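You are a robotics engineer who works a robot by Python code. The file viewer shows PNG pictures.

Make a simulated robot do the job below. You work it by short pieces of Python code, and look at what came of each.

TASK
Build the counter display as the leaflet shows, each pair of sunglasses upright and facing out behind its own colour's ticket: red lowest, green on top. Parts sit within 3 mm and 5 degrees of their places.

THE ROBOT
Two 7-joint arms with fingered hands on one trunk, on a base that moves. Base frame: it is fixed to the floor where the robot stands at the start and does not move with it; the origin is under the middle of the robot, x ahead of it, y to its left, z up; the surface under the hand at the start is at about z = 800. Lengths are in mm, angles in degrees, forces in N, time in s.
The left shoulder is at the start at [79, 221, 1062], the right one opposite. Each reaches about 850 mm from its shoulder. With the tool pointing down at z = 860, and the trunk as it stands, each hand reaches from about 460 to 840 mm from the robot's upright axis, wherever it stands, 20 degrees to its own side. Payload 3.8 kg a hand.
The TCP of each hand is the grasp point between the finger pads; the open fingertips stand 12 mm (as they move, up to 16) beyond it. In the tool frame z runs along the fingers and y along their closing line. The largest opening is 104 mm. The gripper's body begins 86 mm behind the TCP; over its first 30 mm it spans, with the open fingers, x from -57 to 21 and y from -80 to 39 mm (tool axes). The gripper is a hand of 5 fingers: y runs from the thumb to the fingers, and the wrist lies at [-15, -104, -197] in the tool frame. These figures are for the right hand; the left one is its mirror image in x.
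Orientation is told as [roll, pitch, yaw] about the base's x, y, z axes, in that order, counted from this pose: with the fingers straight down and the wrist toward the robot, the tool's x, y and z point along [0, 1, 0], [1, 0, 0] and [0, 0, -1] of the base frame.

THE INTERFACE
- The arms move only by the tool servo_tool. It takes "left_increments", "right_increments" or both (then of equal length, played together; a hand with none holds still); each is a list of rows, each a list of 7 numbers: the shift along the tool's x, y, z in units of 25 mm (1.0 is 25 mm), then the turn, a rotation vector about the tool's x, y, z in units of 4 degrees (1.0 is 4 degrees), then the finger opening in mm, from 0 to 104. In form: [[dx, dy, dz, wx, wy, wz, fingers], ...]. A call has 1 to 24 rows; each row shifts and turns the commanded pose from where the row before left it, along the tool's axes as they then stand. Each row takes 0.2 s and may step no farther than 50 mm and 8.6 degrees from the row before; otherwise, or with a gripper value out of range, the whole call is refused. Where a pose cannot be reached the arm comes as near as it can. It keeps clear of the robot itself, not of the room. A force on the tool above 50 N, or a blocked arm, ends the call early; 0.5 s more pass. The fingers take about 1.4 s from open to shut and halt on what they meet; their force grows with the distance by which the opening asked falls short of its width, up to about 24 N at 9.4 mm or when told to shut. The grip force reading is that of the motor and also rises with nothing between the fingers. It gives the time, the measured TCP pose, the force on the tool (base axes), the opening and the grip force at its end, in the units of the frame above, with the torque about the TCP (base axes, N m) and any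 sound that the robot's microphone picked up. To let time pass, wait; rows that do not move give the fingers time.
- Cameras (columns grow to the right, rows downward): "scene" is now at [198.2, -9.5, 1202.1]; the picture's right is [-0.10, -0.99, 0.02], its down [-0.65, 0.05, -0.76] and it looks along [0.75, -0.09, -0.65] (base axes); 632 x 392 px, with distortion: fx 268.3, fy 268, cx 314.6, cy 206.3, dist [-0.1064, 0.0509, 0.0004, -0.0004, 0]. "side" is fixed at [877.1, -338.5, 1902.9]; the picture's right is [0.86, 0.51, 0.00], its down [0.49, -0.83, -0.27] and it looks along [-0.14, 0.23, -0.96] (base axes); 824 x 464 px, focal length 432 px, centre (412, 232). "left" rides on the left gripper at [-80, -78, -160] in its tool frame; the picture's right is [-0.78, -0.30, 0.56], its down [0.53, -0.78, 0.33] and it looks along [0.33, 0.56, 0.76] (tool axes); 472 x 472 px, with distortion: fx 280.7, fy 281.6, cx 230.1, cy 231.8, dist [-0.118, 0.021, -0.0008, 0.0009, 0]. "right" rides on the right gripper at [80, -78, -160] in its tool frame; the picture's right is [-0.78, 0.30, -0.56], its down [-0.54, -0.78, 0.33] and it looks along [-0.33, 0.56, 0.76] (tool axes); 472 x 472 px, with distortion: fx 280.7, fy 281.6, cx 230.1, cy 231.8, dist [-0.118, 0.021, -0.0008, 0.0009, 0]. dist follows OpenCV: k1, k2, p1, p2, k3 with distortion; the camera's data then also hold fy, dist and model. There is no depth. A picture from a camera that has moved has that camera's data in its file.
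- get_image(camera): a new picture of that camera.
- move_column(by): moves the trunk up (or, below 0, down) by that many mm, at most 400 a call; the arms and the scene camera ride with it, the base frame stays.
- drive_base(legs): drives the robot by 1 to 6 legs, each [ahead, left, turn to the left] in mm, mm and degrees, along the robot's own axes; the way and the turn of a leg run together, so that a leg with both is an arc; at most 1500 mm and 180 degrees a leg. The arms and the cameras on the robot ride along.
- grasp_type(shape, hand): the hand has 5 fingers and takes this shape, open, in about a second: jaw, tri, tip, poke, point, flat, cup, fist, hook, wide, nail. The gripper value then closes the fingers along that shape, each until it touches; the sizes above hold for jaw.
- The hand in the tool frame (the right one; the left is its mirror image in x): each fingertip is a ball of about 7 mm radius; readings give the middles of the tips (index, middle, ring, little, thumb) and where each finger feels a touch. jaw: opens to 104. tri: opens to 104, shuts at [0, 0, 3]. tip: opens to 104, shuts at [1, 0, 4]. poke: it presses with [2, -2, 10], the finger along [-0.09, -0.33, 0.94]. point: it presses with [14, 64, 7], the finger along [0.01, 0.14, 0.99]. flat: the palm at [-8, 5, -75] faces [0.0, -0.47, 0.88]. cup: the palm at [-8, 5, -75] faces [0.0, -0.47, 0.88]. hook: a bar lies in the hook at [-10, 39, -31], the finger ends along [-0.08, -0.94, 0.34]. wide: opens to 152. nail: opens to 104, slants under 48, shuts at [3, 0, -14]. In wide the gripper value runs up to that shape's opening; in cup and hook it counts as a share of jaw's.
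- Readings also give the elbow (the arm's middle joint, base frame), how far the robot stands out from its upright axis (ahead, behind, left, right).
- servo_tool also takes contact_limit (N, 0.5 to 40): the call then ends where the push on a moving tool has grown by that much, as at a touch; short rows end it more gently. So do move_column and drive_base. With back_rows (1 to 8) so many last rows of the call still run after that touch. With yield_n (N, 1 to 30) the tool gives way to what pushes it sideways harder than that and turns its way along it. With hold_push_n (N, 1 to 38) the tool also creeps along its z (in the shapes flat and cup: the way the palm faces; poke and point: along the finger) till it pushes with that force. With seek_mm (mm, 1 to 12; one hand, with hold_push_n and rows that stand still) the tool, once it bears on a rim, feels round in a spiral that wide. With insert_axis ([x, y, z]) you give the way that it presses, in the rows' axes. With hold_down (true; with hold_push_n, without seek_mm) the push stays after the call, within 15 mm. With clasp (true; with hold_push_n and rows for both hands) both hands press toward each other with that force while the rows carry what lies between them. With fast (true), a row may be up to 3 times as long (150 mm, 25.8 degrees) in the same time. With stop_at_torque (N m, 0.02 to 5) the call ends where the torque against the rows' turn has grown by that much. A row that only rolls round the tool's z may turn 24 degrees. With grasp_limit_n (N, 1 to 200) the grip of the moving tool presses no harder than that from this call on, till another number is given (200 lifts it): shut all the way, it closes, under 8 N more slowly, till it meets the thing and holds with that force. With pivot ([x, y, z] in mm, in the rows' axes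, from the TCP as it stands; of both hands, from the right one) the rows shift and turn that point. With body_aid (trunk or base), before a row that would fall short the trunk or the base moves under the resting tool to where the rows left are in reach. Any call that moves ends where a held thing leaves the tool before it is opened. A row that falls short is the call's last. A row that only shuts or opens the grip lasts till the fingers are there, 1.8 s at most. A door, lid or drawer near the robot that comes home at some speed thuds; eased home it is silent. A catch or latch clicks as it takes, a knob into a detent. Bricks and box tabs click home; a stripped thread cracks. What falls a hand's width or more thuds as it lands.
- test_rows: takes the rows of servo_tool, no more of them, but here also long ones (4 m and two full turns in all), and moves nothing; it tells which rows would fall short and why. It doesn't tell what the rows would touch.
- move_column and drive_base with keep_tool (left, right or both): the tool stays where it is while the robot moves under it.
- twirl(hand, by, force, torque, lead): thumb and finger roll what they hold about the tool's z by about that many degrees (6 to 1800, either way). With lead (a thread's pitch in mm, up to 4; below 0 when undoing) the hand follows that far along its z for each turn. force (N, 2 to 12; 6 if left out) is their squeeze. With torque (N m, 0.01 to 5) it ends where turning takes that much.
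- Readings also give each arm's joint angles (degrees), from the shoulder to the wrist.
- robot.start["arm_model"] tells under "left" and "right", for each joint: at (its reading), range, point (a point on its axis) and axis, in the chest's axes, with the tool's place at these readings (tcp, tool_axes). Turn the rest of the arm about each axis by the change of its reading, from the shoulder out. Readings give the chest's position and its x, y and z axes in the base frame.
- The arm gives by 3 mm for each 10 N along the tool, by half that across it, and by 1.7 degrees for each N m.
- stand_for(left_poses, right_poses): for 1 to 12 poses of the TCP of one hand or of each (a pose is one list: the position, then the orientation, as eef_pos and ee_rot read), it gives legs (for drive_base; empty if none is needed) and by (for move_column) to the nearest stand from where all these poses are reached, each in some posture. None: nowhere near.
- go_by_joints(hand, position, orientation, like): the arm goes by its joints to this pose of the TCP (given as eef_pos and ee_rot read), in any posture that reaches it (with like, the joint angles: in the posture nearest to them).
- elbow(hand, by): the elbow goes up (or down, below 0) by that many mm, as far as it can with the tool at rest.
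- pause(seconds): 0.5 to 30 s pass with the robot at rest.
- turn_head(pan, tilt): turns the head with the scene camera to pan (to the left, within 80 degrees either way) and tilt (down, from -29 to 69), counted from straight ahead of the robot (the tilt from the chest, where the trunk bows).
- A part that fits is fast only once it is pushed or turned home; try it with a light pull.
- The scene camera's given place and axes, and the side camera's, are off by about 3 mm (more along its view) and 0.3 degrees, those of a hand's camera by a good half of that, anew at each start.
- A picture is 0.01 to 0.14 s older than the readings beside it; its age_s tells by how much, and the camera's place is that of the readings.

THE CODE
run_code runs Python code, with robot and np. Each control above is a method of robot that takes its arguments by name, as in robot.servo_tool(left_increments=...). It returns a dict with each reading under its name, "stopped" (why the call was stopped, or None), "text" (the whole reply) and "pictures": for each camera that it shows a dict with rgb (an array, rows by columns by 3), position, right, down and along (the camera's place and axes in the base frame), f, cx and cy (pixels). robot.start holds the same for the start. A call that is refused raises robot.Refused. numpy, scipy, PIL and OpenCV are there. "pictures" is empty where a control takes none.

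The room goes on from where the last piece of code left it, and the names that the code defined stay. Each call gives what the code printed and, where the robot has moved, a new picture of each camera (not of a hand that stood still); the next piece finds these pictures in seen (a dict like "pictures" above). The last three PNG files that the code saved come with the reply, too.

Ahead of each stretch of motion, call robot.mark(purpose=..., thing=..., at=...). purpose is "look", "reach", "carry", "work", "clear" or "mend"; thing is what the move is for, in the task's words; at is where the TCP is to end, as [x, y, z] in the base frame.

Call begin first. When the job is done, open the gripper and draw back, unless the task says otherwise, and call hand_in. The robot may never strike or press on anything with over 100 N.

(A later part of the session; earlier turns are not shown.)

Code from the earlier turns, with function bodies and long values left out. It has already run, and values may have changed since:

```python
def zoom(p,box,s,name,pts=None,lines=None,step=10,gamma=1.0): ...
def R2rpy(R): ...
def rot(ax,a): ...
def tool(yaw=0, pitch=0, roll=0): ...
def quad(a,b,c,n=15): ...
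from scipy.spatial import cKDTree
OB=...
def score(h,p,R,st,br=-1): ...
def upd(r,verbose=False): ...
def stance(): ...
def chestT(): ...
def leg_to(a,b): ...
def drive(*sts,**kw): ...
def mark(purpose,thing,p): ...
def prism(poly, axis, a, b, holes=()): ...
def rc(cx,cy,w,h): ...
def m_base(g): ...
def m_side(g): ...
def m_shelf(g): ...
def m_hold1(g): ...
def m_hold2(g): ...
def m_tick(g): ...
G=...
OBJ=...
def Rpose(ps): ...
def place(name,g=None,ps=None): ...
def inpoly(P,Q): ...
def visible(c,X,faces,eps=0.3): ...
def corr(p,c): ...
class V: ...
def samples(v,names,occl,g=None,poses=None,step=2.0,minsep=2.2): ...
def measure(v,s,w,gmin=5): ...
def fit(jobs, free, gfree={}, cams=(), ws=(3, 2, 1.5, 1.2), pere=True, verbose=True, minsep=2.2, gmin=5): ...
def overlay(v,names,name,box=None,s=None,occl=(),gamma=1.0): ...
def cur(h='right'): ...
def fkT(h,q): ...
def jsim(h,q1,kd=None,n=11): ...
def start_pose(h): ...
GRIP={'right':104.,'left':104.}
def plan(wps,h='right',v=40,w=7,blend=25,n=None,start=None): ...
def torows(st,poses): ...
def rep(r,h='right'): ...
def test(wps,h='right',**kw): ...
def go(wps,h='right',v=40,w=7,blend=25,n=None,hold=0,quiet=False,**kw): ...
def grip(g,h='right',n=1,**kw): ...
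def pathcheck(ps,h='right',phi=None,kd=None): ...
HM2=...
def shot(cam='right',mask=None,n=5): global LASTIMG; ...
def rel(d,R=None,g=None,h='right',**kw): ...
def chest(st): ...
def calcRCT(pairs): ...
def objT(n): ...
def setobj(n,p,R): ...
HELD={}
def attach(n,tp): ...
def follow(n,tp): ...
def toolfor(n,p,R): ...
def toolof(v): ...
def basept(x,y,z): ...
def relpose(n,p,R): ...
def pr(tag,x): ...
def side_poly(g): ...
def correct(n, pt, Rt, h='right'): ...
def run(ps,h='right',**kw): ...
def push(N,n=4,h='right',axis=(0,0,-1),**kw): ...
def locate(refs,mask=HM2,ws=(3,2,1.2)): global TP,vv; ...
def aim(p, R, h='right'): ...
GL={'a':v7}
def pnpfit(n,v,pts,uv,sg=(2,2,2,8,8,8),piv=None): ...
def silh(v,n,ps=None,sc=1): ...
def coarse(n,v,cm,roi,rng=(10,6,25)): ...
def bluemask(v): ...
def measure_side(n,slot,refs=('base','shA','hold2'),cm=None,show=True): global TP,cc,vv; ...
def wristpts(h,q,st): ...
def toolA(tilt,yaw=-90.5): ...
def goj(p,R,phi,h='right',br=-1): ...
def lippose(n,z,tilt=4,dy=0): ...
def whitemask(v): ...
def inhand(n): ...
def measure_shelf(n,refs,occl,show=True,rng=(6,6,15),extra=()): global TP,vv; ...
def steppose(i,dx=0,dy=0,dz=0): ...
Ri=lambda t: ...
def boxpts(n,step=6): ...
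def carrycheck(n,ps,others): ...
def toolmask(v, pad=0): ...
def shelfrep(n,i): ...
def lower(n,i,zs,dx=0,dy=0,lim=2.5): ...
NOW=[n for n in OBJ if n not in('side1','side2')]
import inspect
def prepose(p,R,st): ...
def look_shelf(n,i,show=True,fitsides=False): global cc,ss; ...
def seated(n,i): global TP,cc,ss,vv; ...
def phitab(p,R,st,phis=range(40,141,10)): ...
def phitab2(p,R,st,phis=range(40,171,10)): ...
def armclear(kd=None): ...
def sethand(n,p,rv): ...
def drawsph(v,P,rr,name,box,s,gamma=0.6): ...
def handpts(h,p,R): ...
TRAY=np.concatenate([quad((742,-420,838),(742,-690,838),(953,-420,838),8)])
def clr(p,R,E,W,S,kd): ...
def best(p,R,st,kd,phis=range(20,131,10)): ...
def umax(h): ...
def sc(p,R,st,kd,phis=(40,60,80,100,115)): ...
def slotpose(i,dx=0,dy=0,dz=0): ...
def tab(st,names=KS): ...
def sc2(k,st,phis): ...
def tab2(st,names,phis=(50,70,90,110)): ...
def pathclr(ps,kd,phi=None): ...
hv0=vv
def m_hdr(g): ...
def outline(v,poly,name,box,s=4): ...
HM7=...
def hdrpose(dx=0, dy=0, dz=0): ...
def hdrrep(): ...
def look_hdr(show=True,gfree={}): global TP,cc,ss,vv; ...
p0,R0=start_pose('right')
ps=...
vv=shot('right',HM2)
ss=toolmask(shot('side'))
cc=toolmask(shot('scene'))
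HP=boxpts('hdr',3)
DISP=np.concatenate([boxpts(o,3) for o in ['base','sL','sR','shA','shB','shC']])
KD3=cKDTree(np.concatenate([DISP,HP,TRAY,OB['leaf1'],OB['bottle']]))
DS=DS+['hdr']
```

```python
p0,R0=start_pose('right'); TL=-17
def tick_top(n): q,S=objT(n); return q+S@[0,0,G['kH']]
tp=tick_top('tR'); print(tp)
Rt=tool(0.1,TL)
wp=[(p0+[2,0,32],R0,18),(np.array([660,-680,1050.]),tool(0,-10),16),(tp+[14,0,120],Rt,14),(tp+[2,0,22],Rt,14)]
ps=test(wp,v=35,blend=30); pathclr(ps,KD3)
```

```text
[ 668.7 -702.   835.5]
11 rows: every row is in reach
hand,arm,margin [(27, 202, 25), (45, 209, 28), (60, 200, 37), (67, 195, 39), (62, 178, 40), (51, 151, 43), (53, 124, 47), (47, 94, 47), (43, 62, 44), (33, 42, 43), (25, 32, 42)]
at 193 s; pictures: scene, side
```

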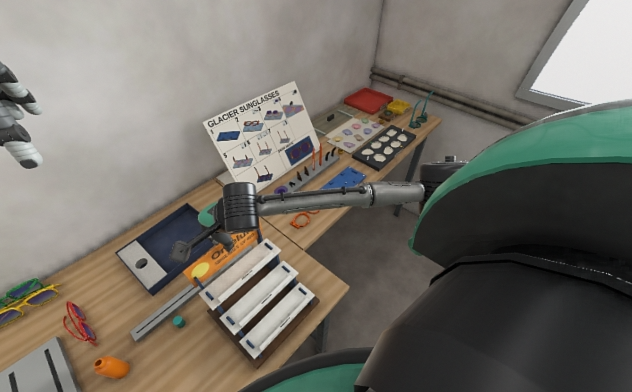

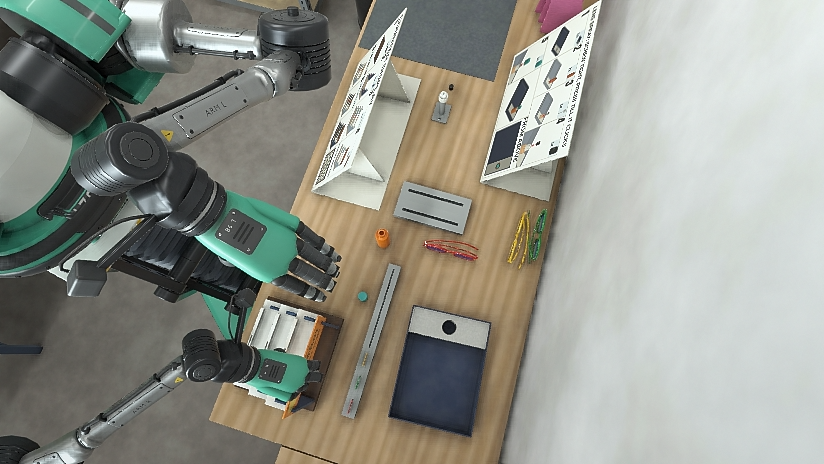

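```python
wp=[(p0+[0,0,45],R0,18),(np.array([660,-680,1060.]),tool(0,-10),16),(tp+[14,0,120],Rt,14),(tp+[2,0,22],Rt,14)]
st_,ps=plan(wp,v=35,blend=24); print([p.round().tolist() for p,_,_ in ps[:4]])
mark('reach','red ticket',tp+[0,0,-3.5])
r=go(wp,v=35,blend=24); print(armclear(KD3))
vv=shot('right',HM2); TP=toolof(vv)
overlay(vv,['hold2','tR','tG','tY','base','sR'],'a.png',box=(0,180,330,472),occl=NOW)
```

```text
[[574.0, -628.0, 1036.0], [578.0, -630.0, 1060.0], [603.0, -645.0, 1064.0], [633.0, -663.0, 1062.0]]
t 195.7 stop None | p [ 671.9 -702.   856.5] rpy [-0.  17.   0.3] F [-0.   0.2 -0.5] T [0.02, 0.0, 0.03] gap 14.7 gf 0.0 q [47, 19, -63, 50, 45, -53, 20] E [ 334. -787. 1194.]
   > right joints allow a turn about the tool's z of: [50.0, -30.0]
   > stops so far: 1
24
at 196 s; pictures: scene, right, side, a.png
```

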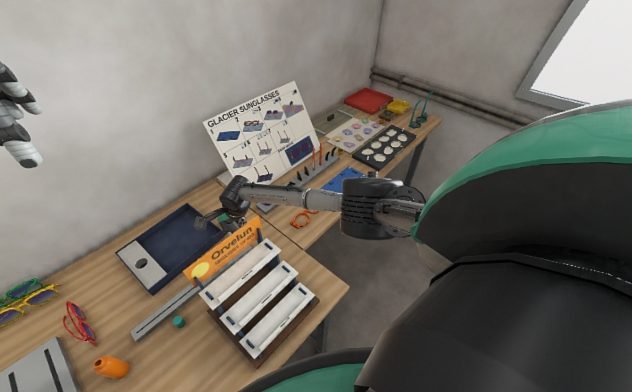

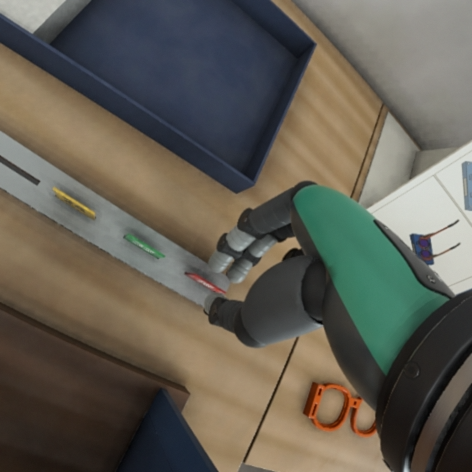

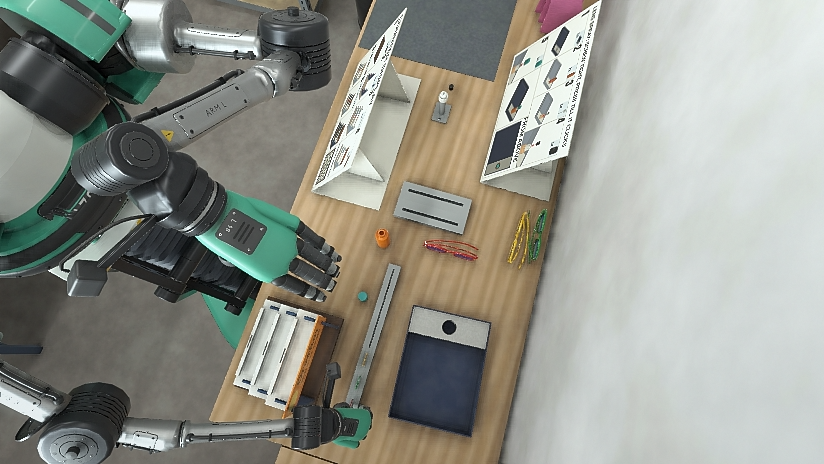

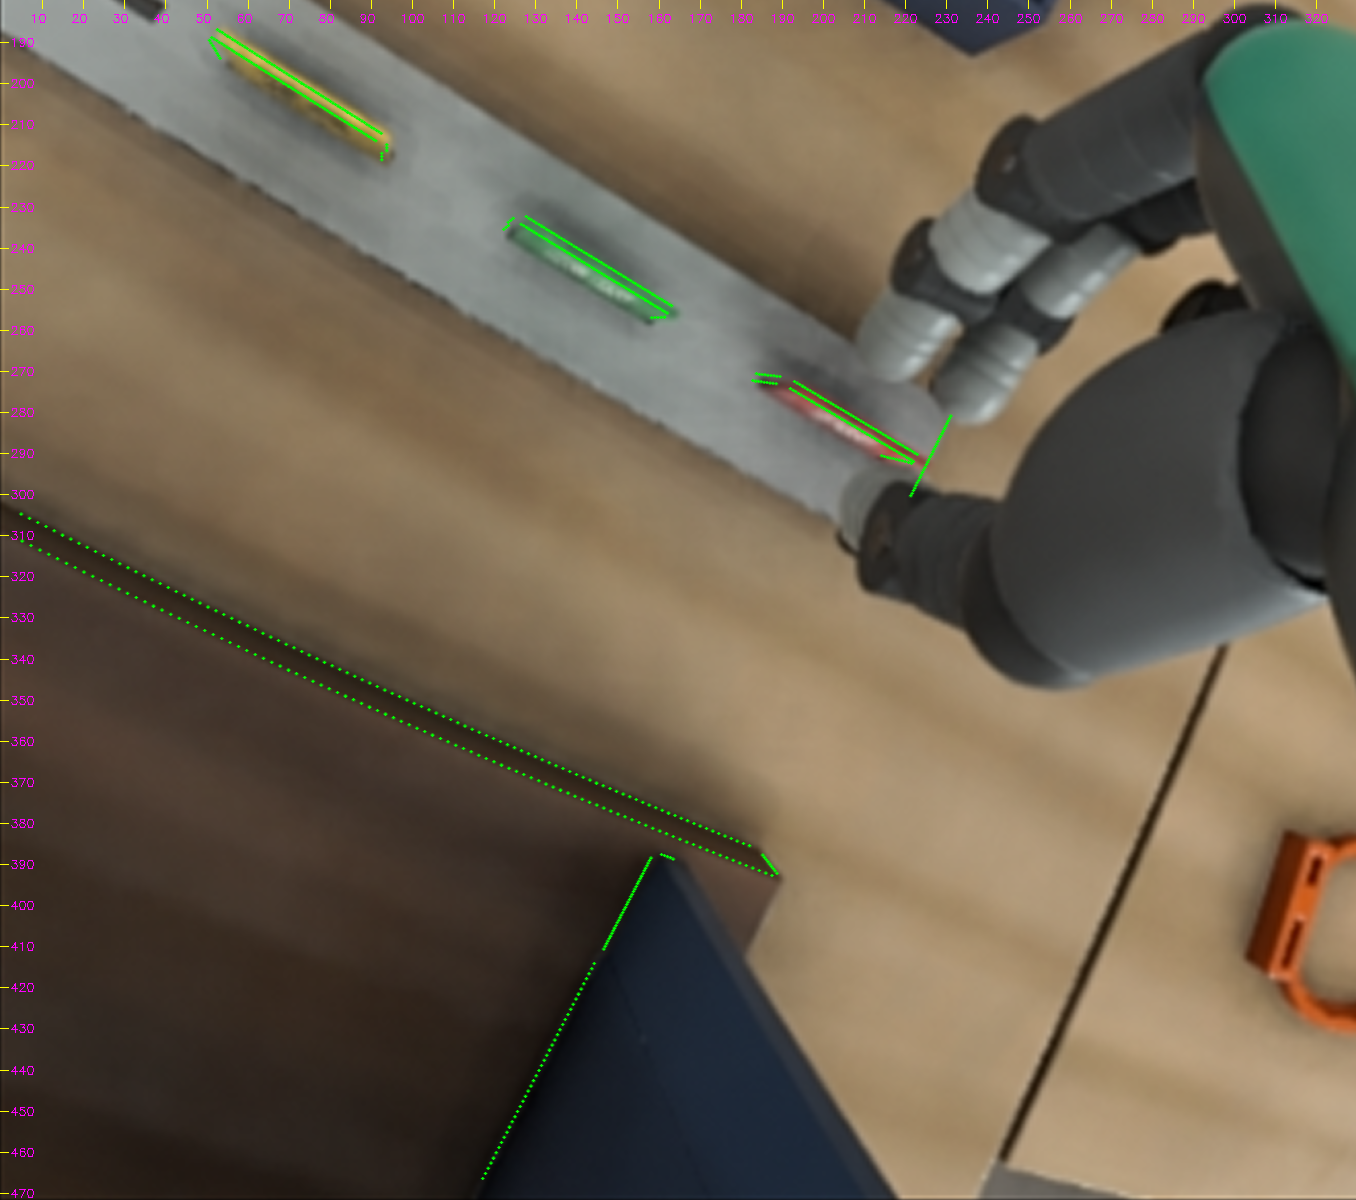

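```python
HM3b=np.array([(200,305),(203,292),(214,291),(238,299),(240,288),(226,283),(222,273),(206,268),(206,255),(214,236),(236,206),(298,178),(345,185),(472,285),(472,472),(372,472),(370,390),(318,345),(255,352),(206,325)])
vv.masks=[HM3b]; tv1=vv
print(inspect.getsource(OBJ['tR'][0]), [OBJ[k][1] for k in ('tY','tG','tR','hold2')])
fit([(vv,['hold2','base','sR'],NOW)],{},ws=(3,2,1.2)); TP=toolof(vv); print(TP[0],R2rpy(TP[1]))
fit([(vv,['tR','tG','tY'],NOW),(hv0,['tY','tG'],['hold2','tY','tG']),(GL['h'],['tY','tG','tR'],['hold2','tY','tG','tR'])],{k:[.7,1,0,0,2,1] for k in ('tR','tG','tY')},gfree={'kL':1,'kH':1,'kt':.3},ws=(2,1.5,1.2),pere=False,minsep=1.0)
overlay(vv,['hold2','tR','tG','tY'],'a.png',box=(40,170,250,320),occl=NOW); zoom(vv.p,(40,170,250,320),6.6,'b.png')
```

```text
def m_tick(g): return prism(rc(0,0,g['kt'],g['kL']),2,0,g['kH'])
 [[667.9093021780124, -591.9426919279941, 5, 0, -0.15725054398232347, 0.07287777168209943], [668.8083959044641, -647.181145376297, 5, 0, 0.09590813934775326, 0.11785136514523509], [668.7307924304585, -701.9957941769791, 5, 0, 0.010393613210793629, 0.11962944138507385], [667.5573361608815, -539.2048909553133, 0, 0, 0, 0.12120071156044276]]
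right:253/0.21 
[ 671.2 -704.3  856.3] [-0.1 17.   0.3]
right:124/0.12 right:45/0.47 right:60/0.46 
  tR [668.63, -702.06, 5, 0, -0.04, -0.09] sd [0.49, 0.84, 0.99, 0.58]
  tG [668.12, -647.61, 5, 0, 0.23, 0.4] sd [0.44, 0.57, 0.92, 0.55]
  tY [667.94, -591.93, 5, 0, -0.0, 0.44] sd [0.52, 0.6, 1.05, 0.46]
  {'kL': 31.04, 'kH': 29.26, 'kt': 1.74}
at 196 s; pictures: a.png, b.png
```

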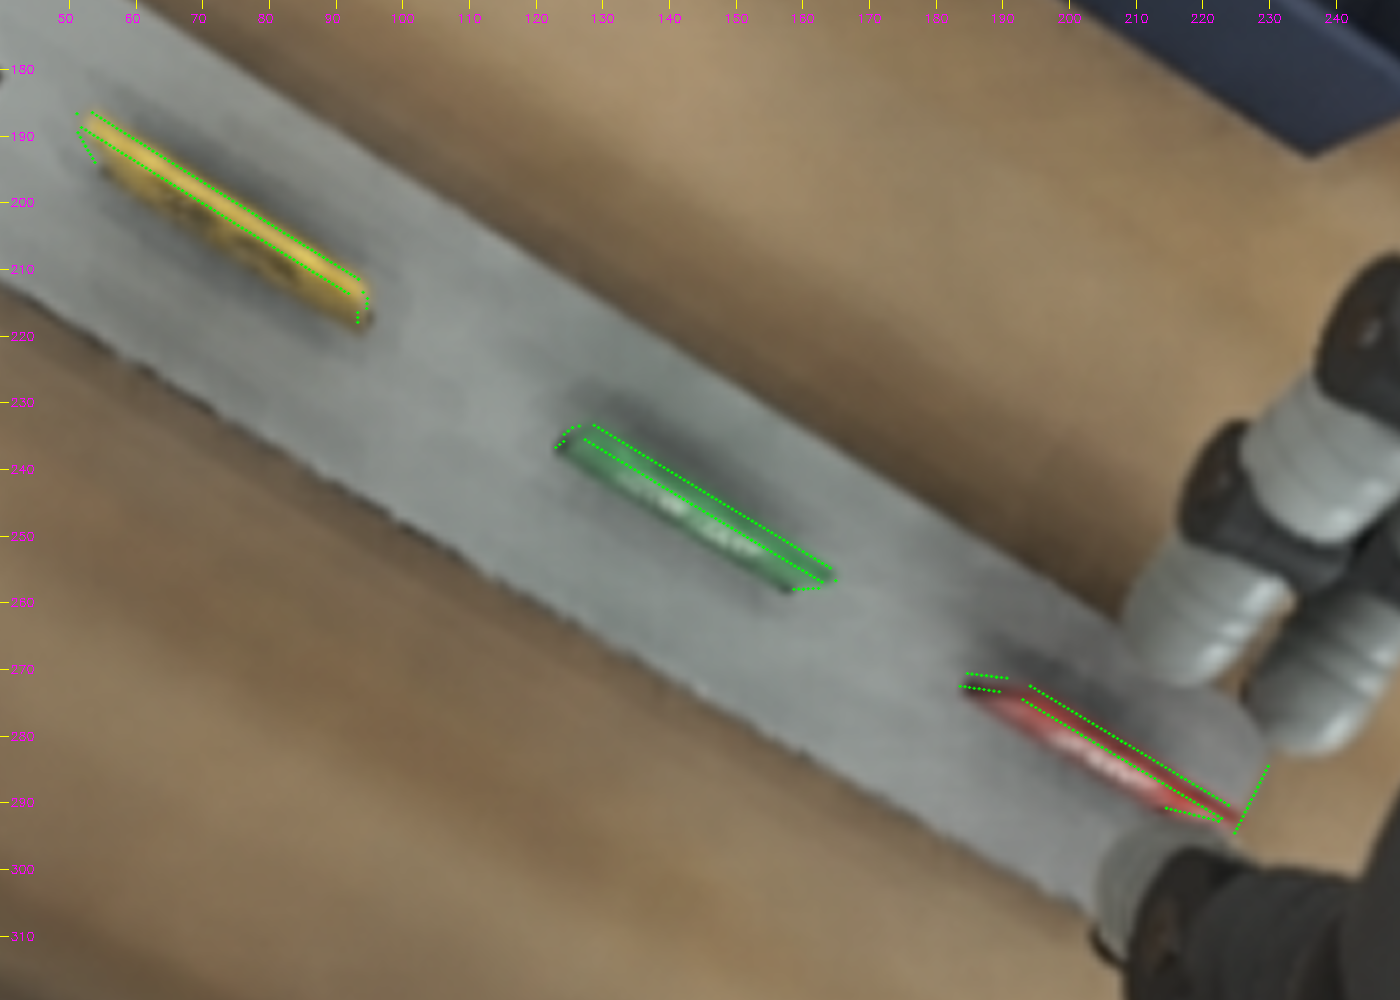

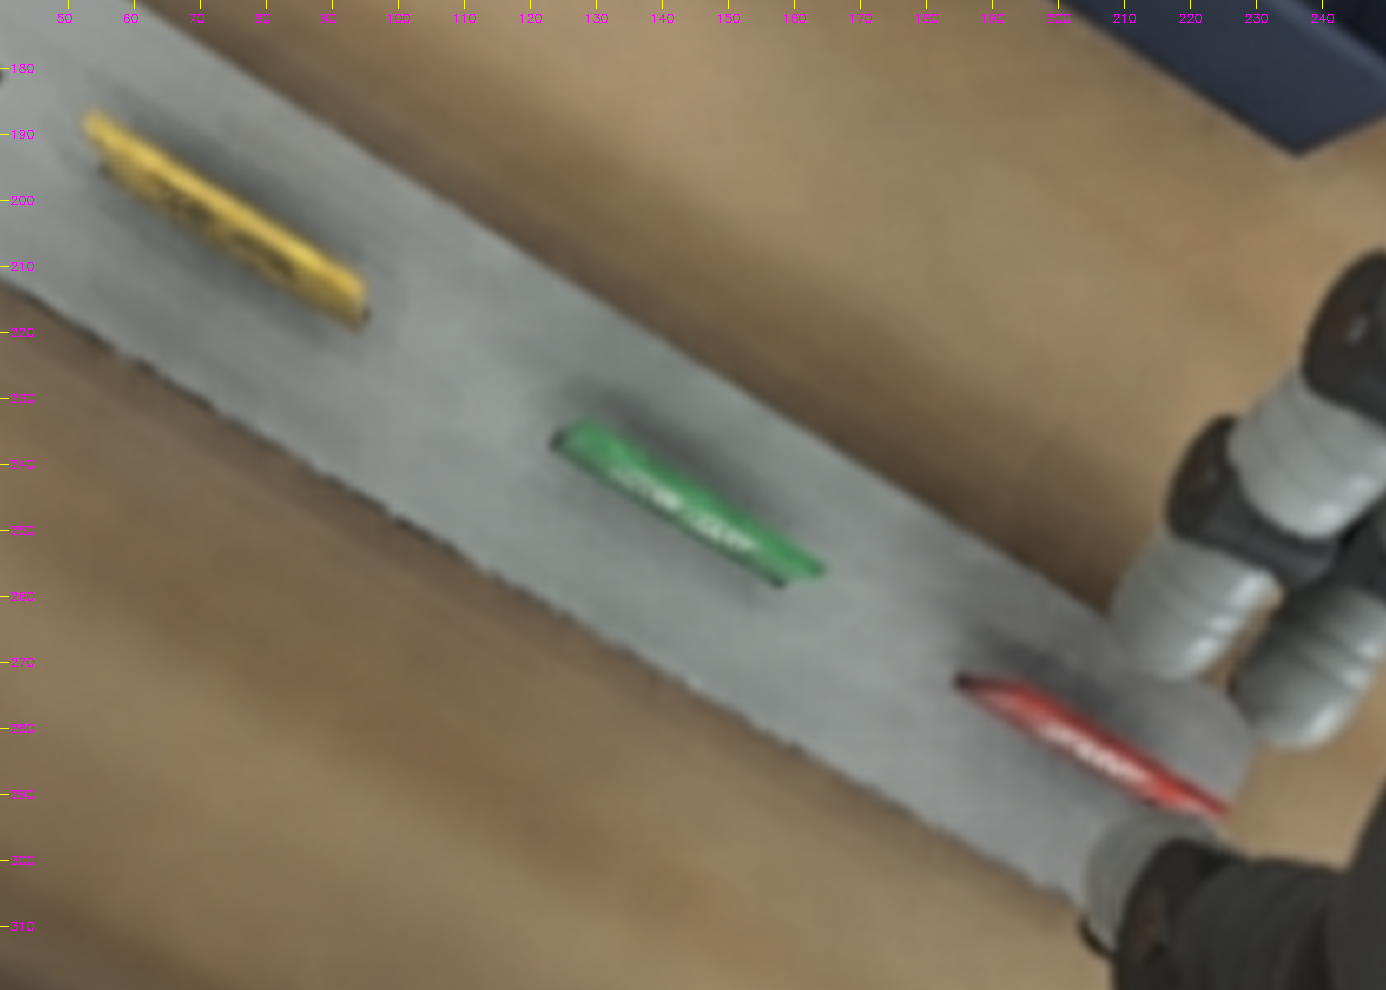

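```python
def tick_pinch(n):
    tp=tick_top(n); return tp+[0.9,0,-3.9],tool(0.1,TL)
pa,Ra=aim(*tick_pinch('tR'))
r=go([(pa+[0.5,0,13],Ra,13),(pa,Ra,10)],v=6,blend=6,contact_limit=2.5)
locate(['hold2','base','sR','tG','tY'],HM3b); print('want',tick_pinch('tR')[0], armclear(KD3))
zoom(vv.p,(160,220,300,350),9,'a.png')
```

```text
t 197.5 stop None | p [ 670.3 -704.3  833.9] rpy [ 0.  17.   0.2] F [-0.1  0.3 -0.4] T [-0.01, 0.02, 0.0] gap 11.4 gf 0.1 q [47, 16, -63, 43, 45, -49, 18] E [ 330. -773. 1189.]
   > right joints allow a turn about the tool's z of: [50.0, -20.0]
   > stops so far: 1
tool [ 669.9 -703.2  833. ] [-0.1 16.9  0.3] e [-0.39, 0.47, 0.41, 0.02, 0.03, 0.04]
want [ 669.5 -702.1  832.2] 4
at 197 s; pictures: scene, right, side, a.png
```

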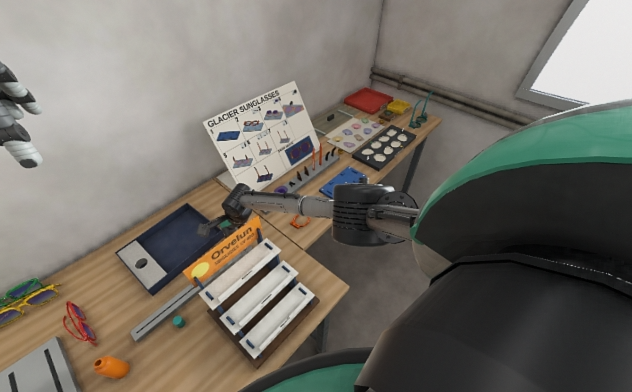

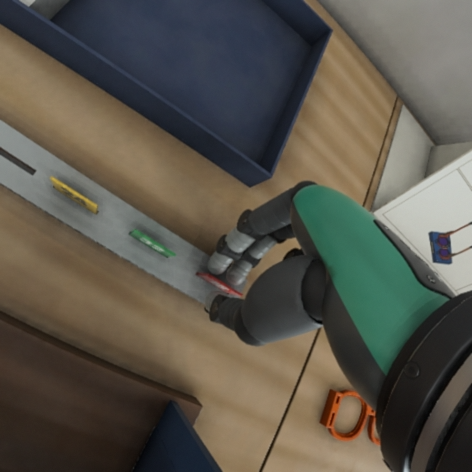

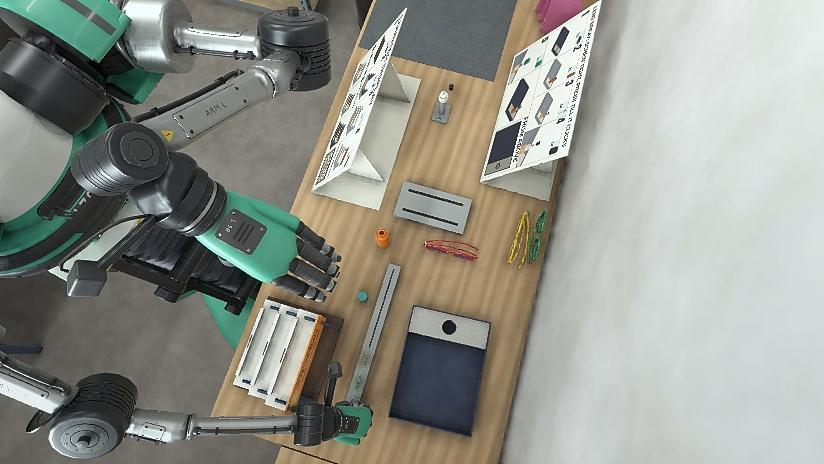

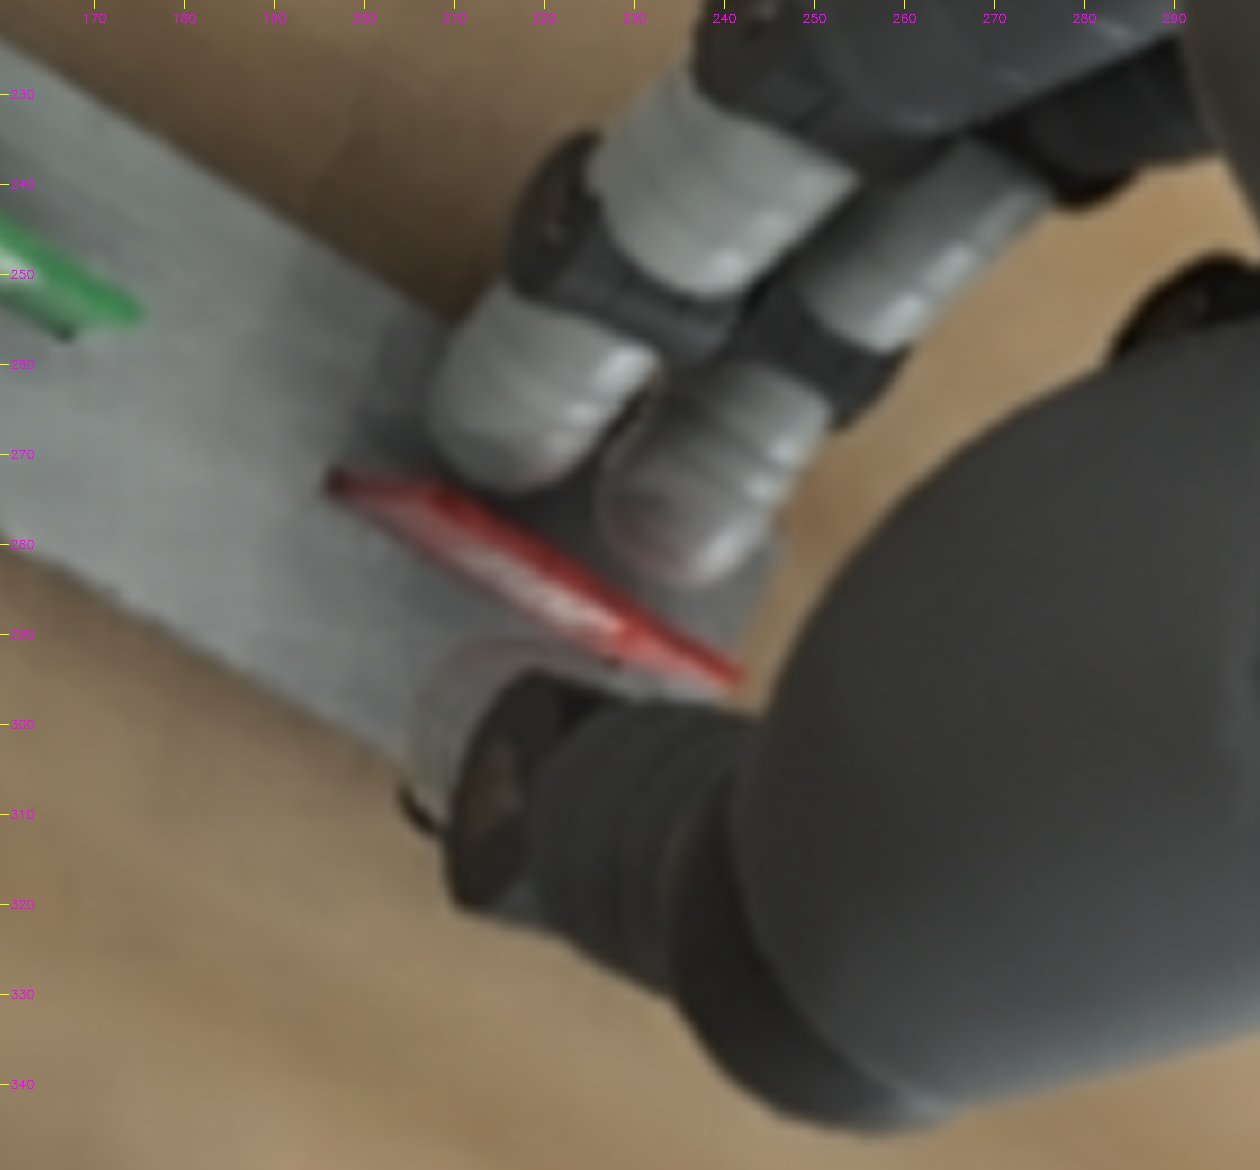

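```python
p0,R0=start_pose('right')
r=run([(p0+[0,0.5,-1.2],R0,10)]); r=grip(0,grasp_limit_n=6)
vv=shot('right',HM7); zoom(vv.p,(160,220,300,350),9,'a.png')
```

```text
t 198.1 stop None | p [ 670.6 -700.9  831.5] rpy [ 0.  16.9  0.2] F [0.2 0.9 1.2] T [0.01, -0.0, -0.01] gap 11.4 gf 0.0 q [46, 16, -63, 43, 45, -49, 18] E [ 332. -769. 1189.]
   > right_touch: [[5.3, 14.0, 11.8], -, -, -, -]
   > right joints allow a turn about the tool's z of: [40.0, -20.0]
   > stops so far: 1
t 199.6 stop None | p [ 671.1 -700.9  831. ] rpy [ 0.  16.9  0.2] F [ 0.4  0.2 -0.3] T [-0.03, -0.05, 0.0] gap 0.1 gf 5.6 q [46, 16, -63, 43, 45, -49, 18] E [ 333. -765. 1190.]
   > right_mean force: [0.87, 0.17, 0.38]
   > right_touch: [[9.1, 1.3, 5.6], [-8.0, 1.4, 5.2], -, -, [-0.6, -1.8, 1.2]]
   > right joints allow a turn about the tool's z of: [40.0, -20.0]
   > stops so far: 1
   tips [[8.8, 5.9, 3.5], [-8.4, 5.9, 2.8], [-24.7, -7.0, -60.9], [-35.3, -8.6, -67.3], [0.6, -8.1, 2.4]]
at 200 s; pictures: scene, right, side, a.png
```

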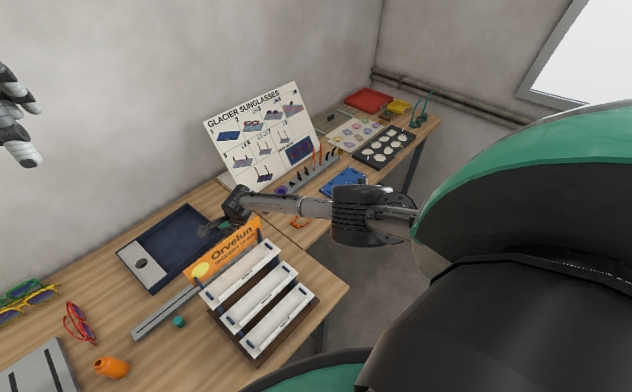

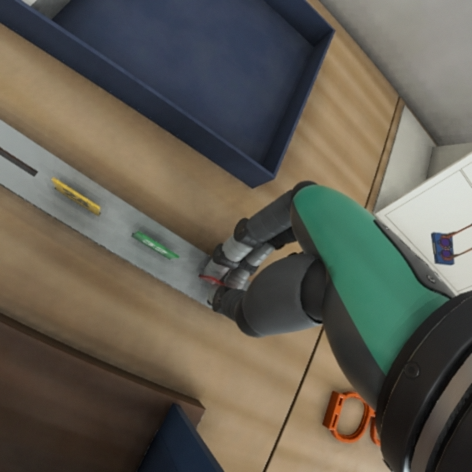

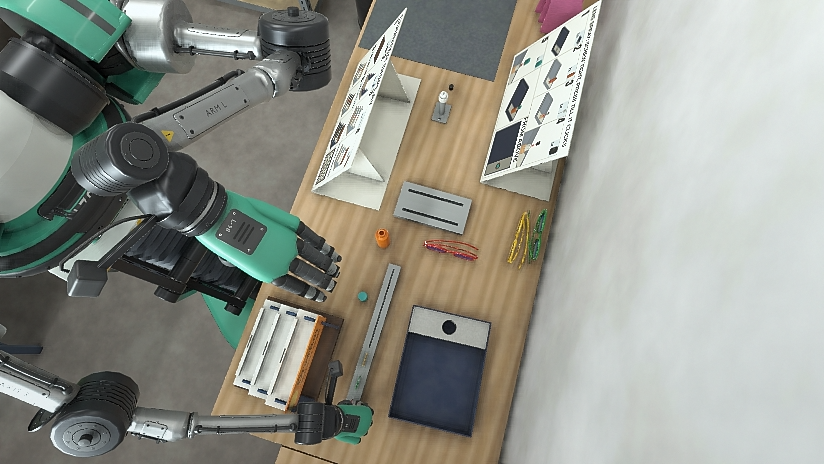

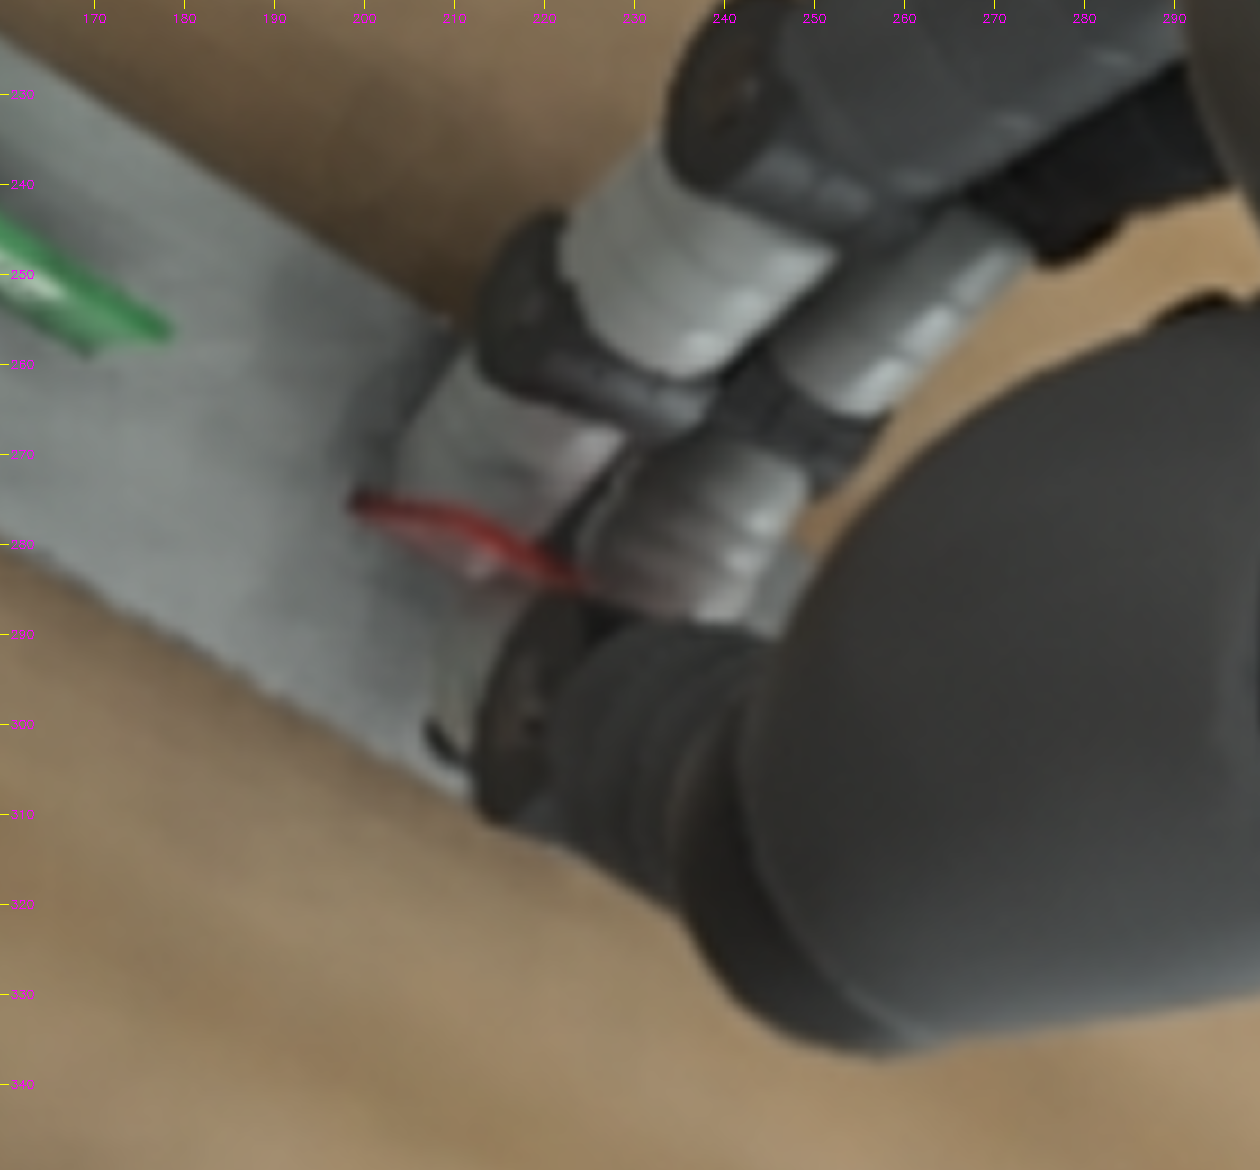

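```python
mark('carry','red ticket',slotpose(0,dz=15)[0])
r=rel((0.5,0,30),v=6,contact_limit=6)
vv=shot('right',HM7,n=8); zoom(vv.p,(160,220,300,350),9,'a.png')
```

```text
t 201.4 stop None | p [ 670.9 -702.1  862.5] rpy [ 0.  16.9  0.2] F [ 0.1  1.1 -0.2] T [0.0, 0.0, 0.0] gap 0.1 gf 5.5 q [47, 20, -64, 52, 46, -53, 22] E [ 330. -793. 1197.]
   > right_touch: [[9.4, -0.5, 4.1], [-8.2, -0.1, 3.1], -, -, [-0.5, -1.7, 2.5]]
   > right joints allow a turn about the tool's z of: [60.0, -30.0]
   > stops so far: 1
at 201 s; pictures: scene, right, side, a.png
```

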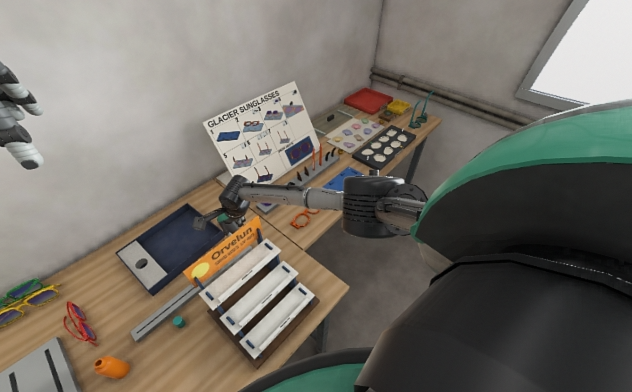

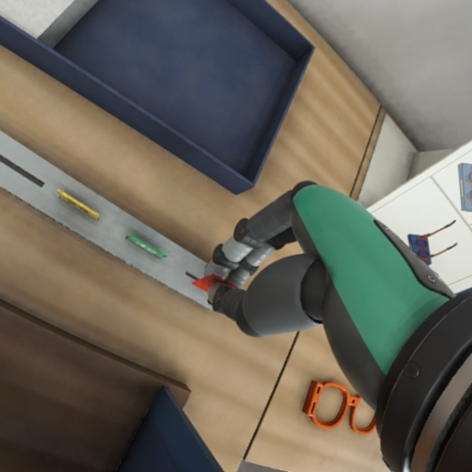

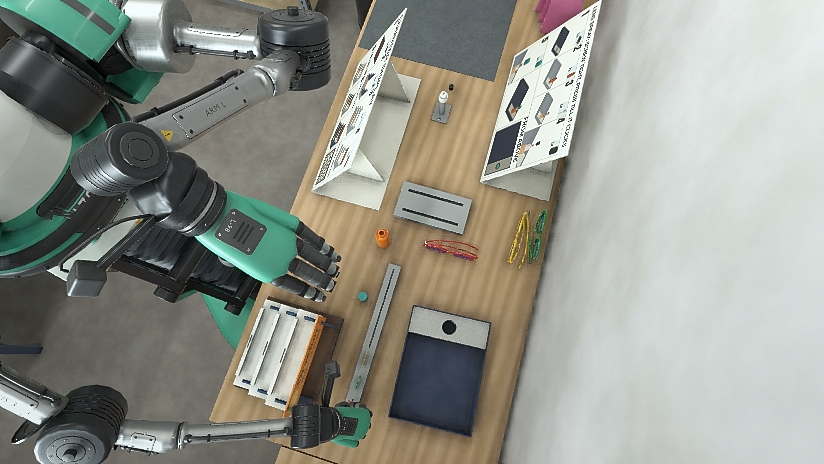

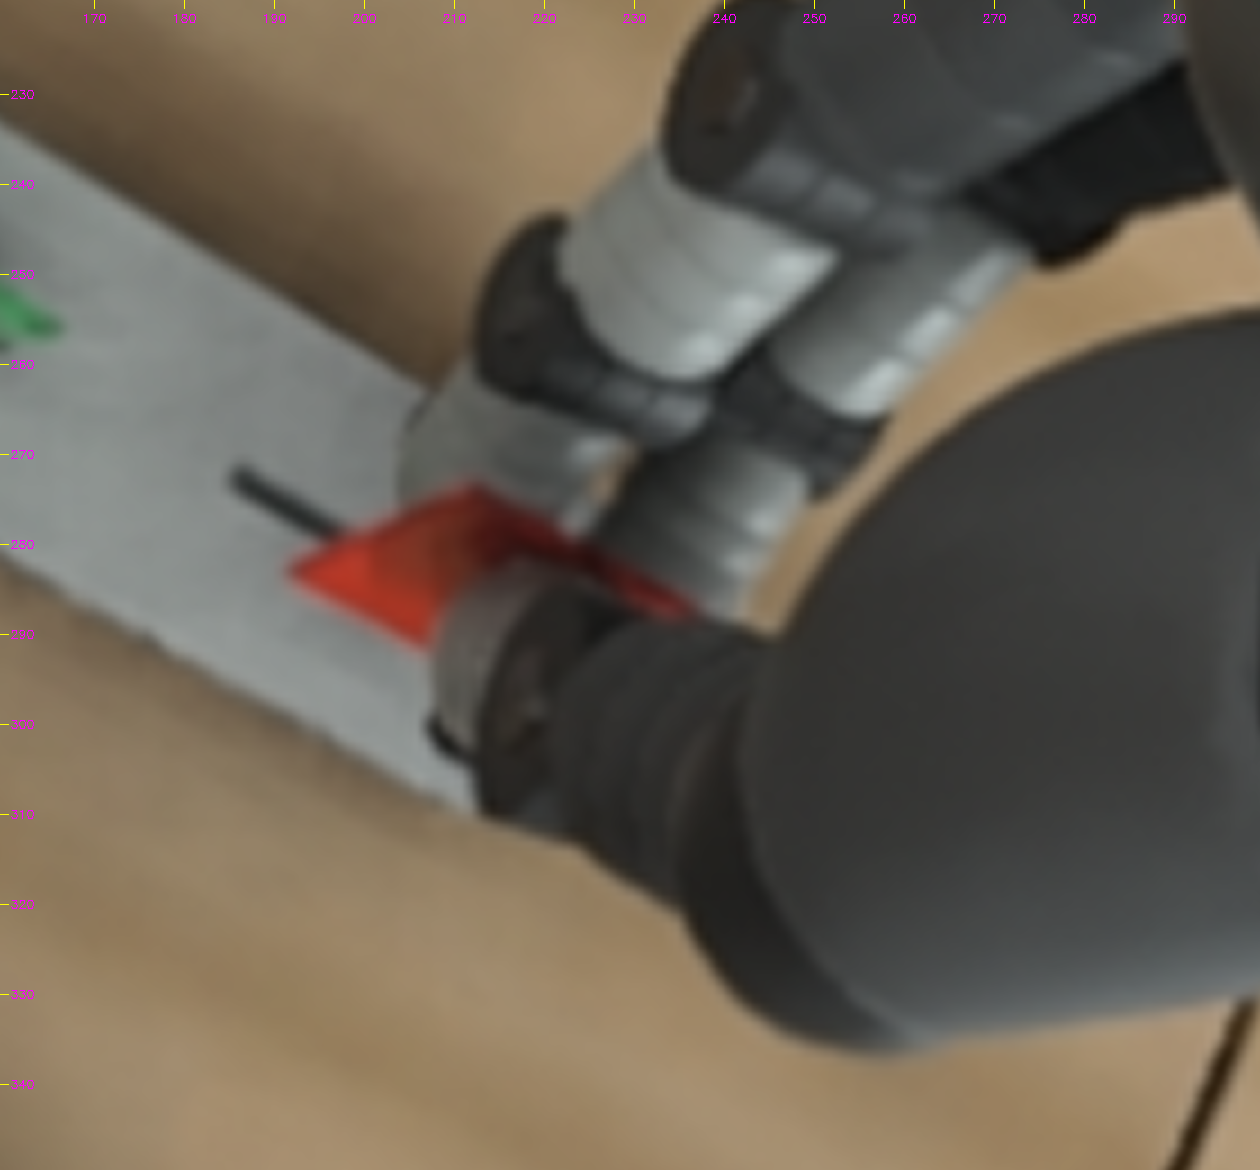

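```python
HMT=np.array([(206,304),(206.5,289),(211,283),(217,280.5),(226,284),(236,287.5),(244,288),(243,275),(224,268),(204,266),(212,240),(232,212),(288,180),(330,180),(472,280),(472,472),(378,472),(372,395),(330,345),(255,340),(212,315)])
vv.masks=[HMT]; fit([(vv,['hold2','base','sR','tG','tY'],['hold2','base','sR'])],{},ws=(3,2,1.2),verbose=False); TP=toolof(vv)
G['kt']=1.6
def tickfit(n,v,reset=False,sg=(0.3,1,1,2,3,1.5),ws=(2,1.5,1.2)):
    tp=toolof(v)
    if reset: sethand(n,[-1,-1.6,G['kH']-4.5],[2,0,0])
    follow(n,tp)
    fit([(v,[n],[n])],{n:list(sg)},ws=ws,pere=False,minsep=0.8,gmin=4); attach(n,tp); print('in hand',inhand(n))
tickfit('tR',vv,True,ws=(3,2,1.5,1.2))
overlay(vv,['tR'],'a.png',box=(175,255,255,315),s=16,occl=['tR'])
```

```text
right:36/0.27 
  tR [661.52, -703.65, 35.34, -0.05, 17.73, 0.53] sd [0.22, 0.54, 0.94, 1.37, 0.63, 1.09]
in hand ([-1.2, -1.5, 24.4], [0.78, -0.1, -0.28])
at 201 s; pictures: a.png
```

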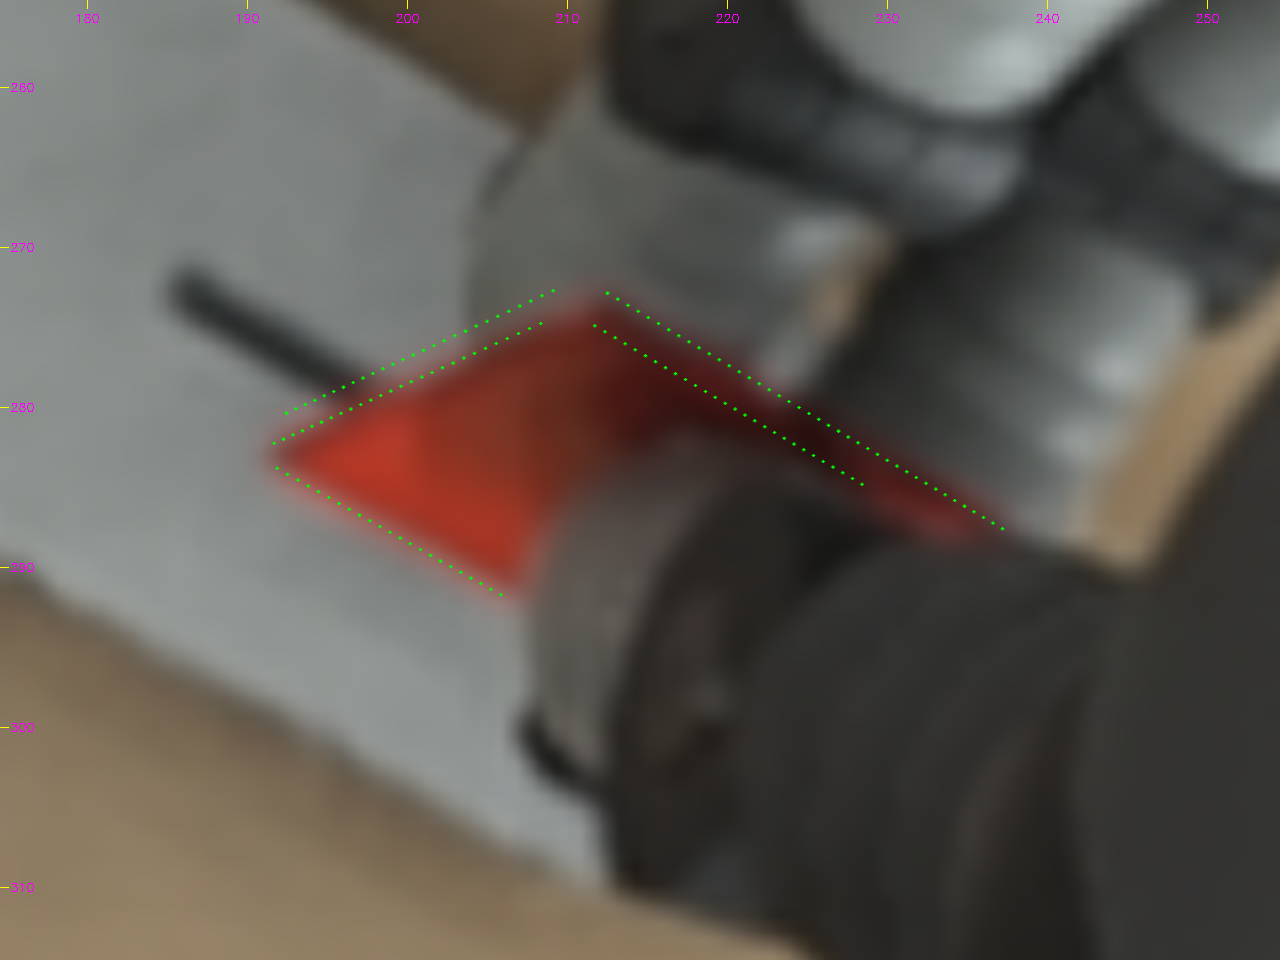

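```python
m_tick=OBJ['tG'][0]
def m_ticks(g):
    s,f=m_tick(g); t=g['kt']/2; a=g['kL']/2; H=g['kH']; A=lambda *x:np.array(x,float)
    return [(A(-t,a,0),A(-t,-a,0)),(A(t,a,0),A(t,a,H)),(A(t,a,H),A(t,-a,H))],f
G['kL']=30.6
def tickfit(n,v,reset=False,sg=(0.3,1,1,2,3,1.5),ws=(2,1.5,1.2)):
    tp=toolof(v); OBJ[n][0]=m_ticks
    if reset: sethand(n,[-1,-1.6,G['kH']-4.5],[2,0,0])
    follow(n,tp)
    fit([(v,[n],[n])],{n:list(sg)},ws=ws,pere=False,minsep=0,gmin=4); attach(n,tp); OBJ[n][0]=m_tick
    q,S=HELD[n]; print('in hand',inhand(n),'at pinch',(q+S@[0,0,q[2]-3]).round(2).tolist())
tickfit('tR',vv,False,ws=(3,2,1.5,1.2))
overlay(vv,['tR'],'a.png',box=(175,255,255,315),s=16,occl=['tR'])
def ticktarget(i,dx=0,dy=0,dz=0,al=0):
    # pose of the ticket whose lower left corner is dy from its home place and dz above the lip's top, rolled by al (left corner low)
    b,B=slotpose(i); S=B@rot([1,0,0],-al); c=b+B@np.array([dx,G['kL']/2+dy,dz]); return c-S@[0,G['kL']/2,0],S
ph,Rh=toolfor('tR',*ticktarget(0,0,-1.5,8,6)); print(ph,R2rpy(Rh)); g=0; p0,R0=start_pose('right')
wp=[(p0+[12,0,95],R0,g),(np.array([655,-690,1085.]),tool(0,-10),g),(np.array([540,-650,1095.]),tool(0,-2),g),(ph+[0,0,110],Rh,g),(ph+[-3,0,30],Rh,g),(ph,Rh,g)]
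ps=test(wp,v=42,blend=50); pathclr(ps,KD3); carrycheck('tR',ps,['hdr','shA','shB','shC'])
```

```text
right:29/0.21 
  tR [661.65, -704.4, 35.76, 0.65, 17.43, 1.01] sd [0.22, 0.55, 0.94, 1.42, 0.63, 1.11]
in hand ([-2.0, -1.5, 24.0], [0.48, 0.46, -0.74]) at pinch [-2.13, -1.31, 3.0]
[ 399.7 -626.2  895.2] [-6.3 -0.6 -0.3]
17 rows: every row is in reach
hand,arm,margin [(41, 52, 43), (46, 83, 45), (54, 119, 48), (54, 152, 43), (69, 186, 39), (91, 215, 36), (94, 232, 34), (82, 245, 28), (79, 260, 18), (75, 268, 11), (76, 275, 6), (None, None, None), (None, None, None), (None, None, None), (56, 254, 11), (32, 233, 16), (22, 223, 18)]
held clearance [123, 110, 100, 93, 85, 72, 53, 35, 42, 63, 79, 81, 83, 65, 47, 20, 8]
at 201 s; pictures: scene, side, a.png
```

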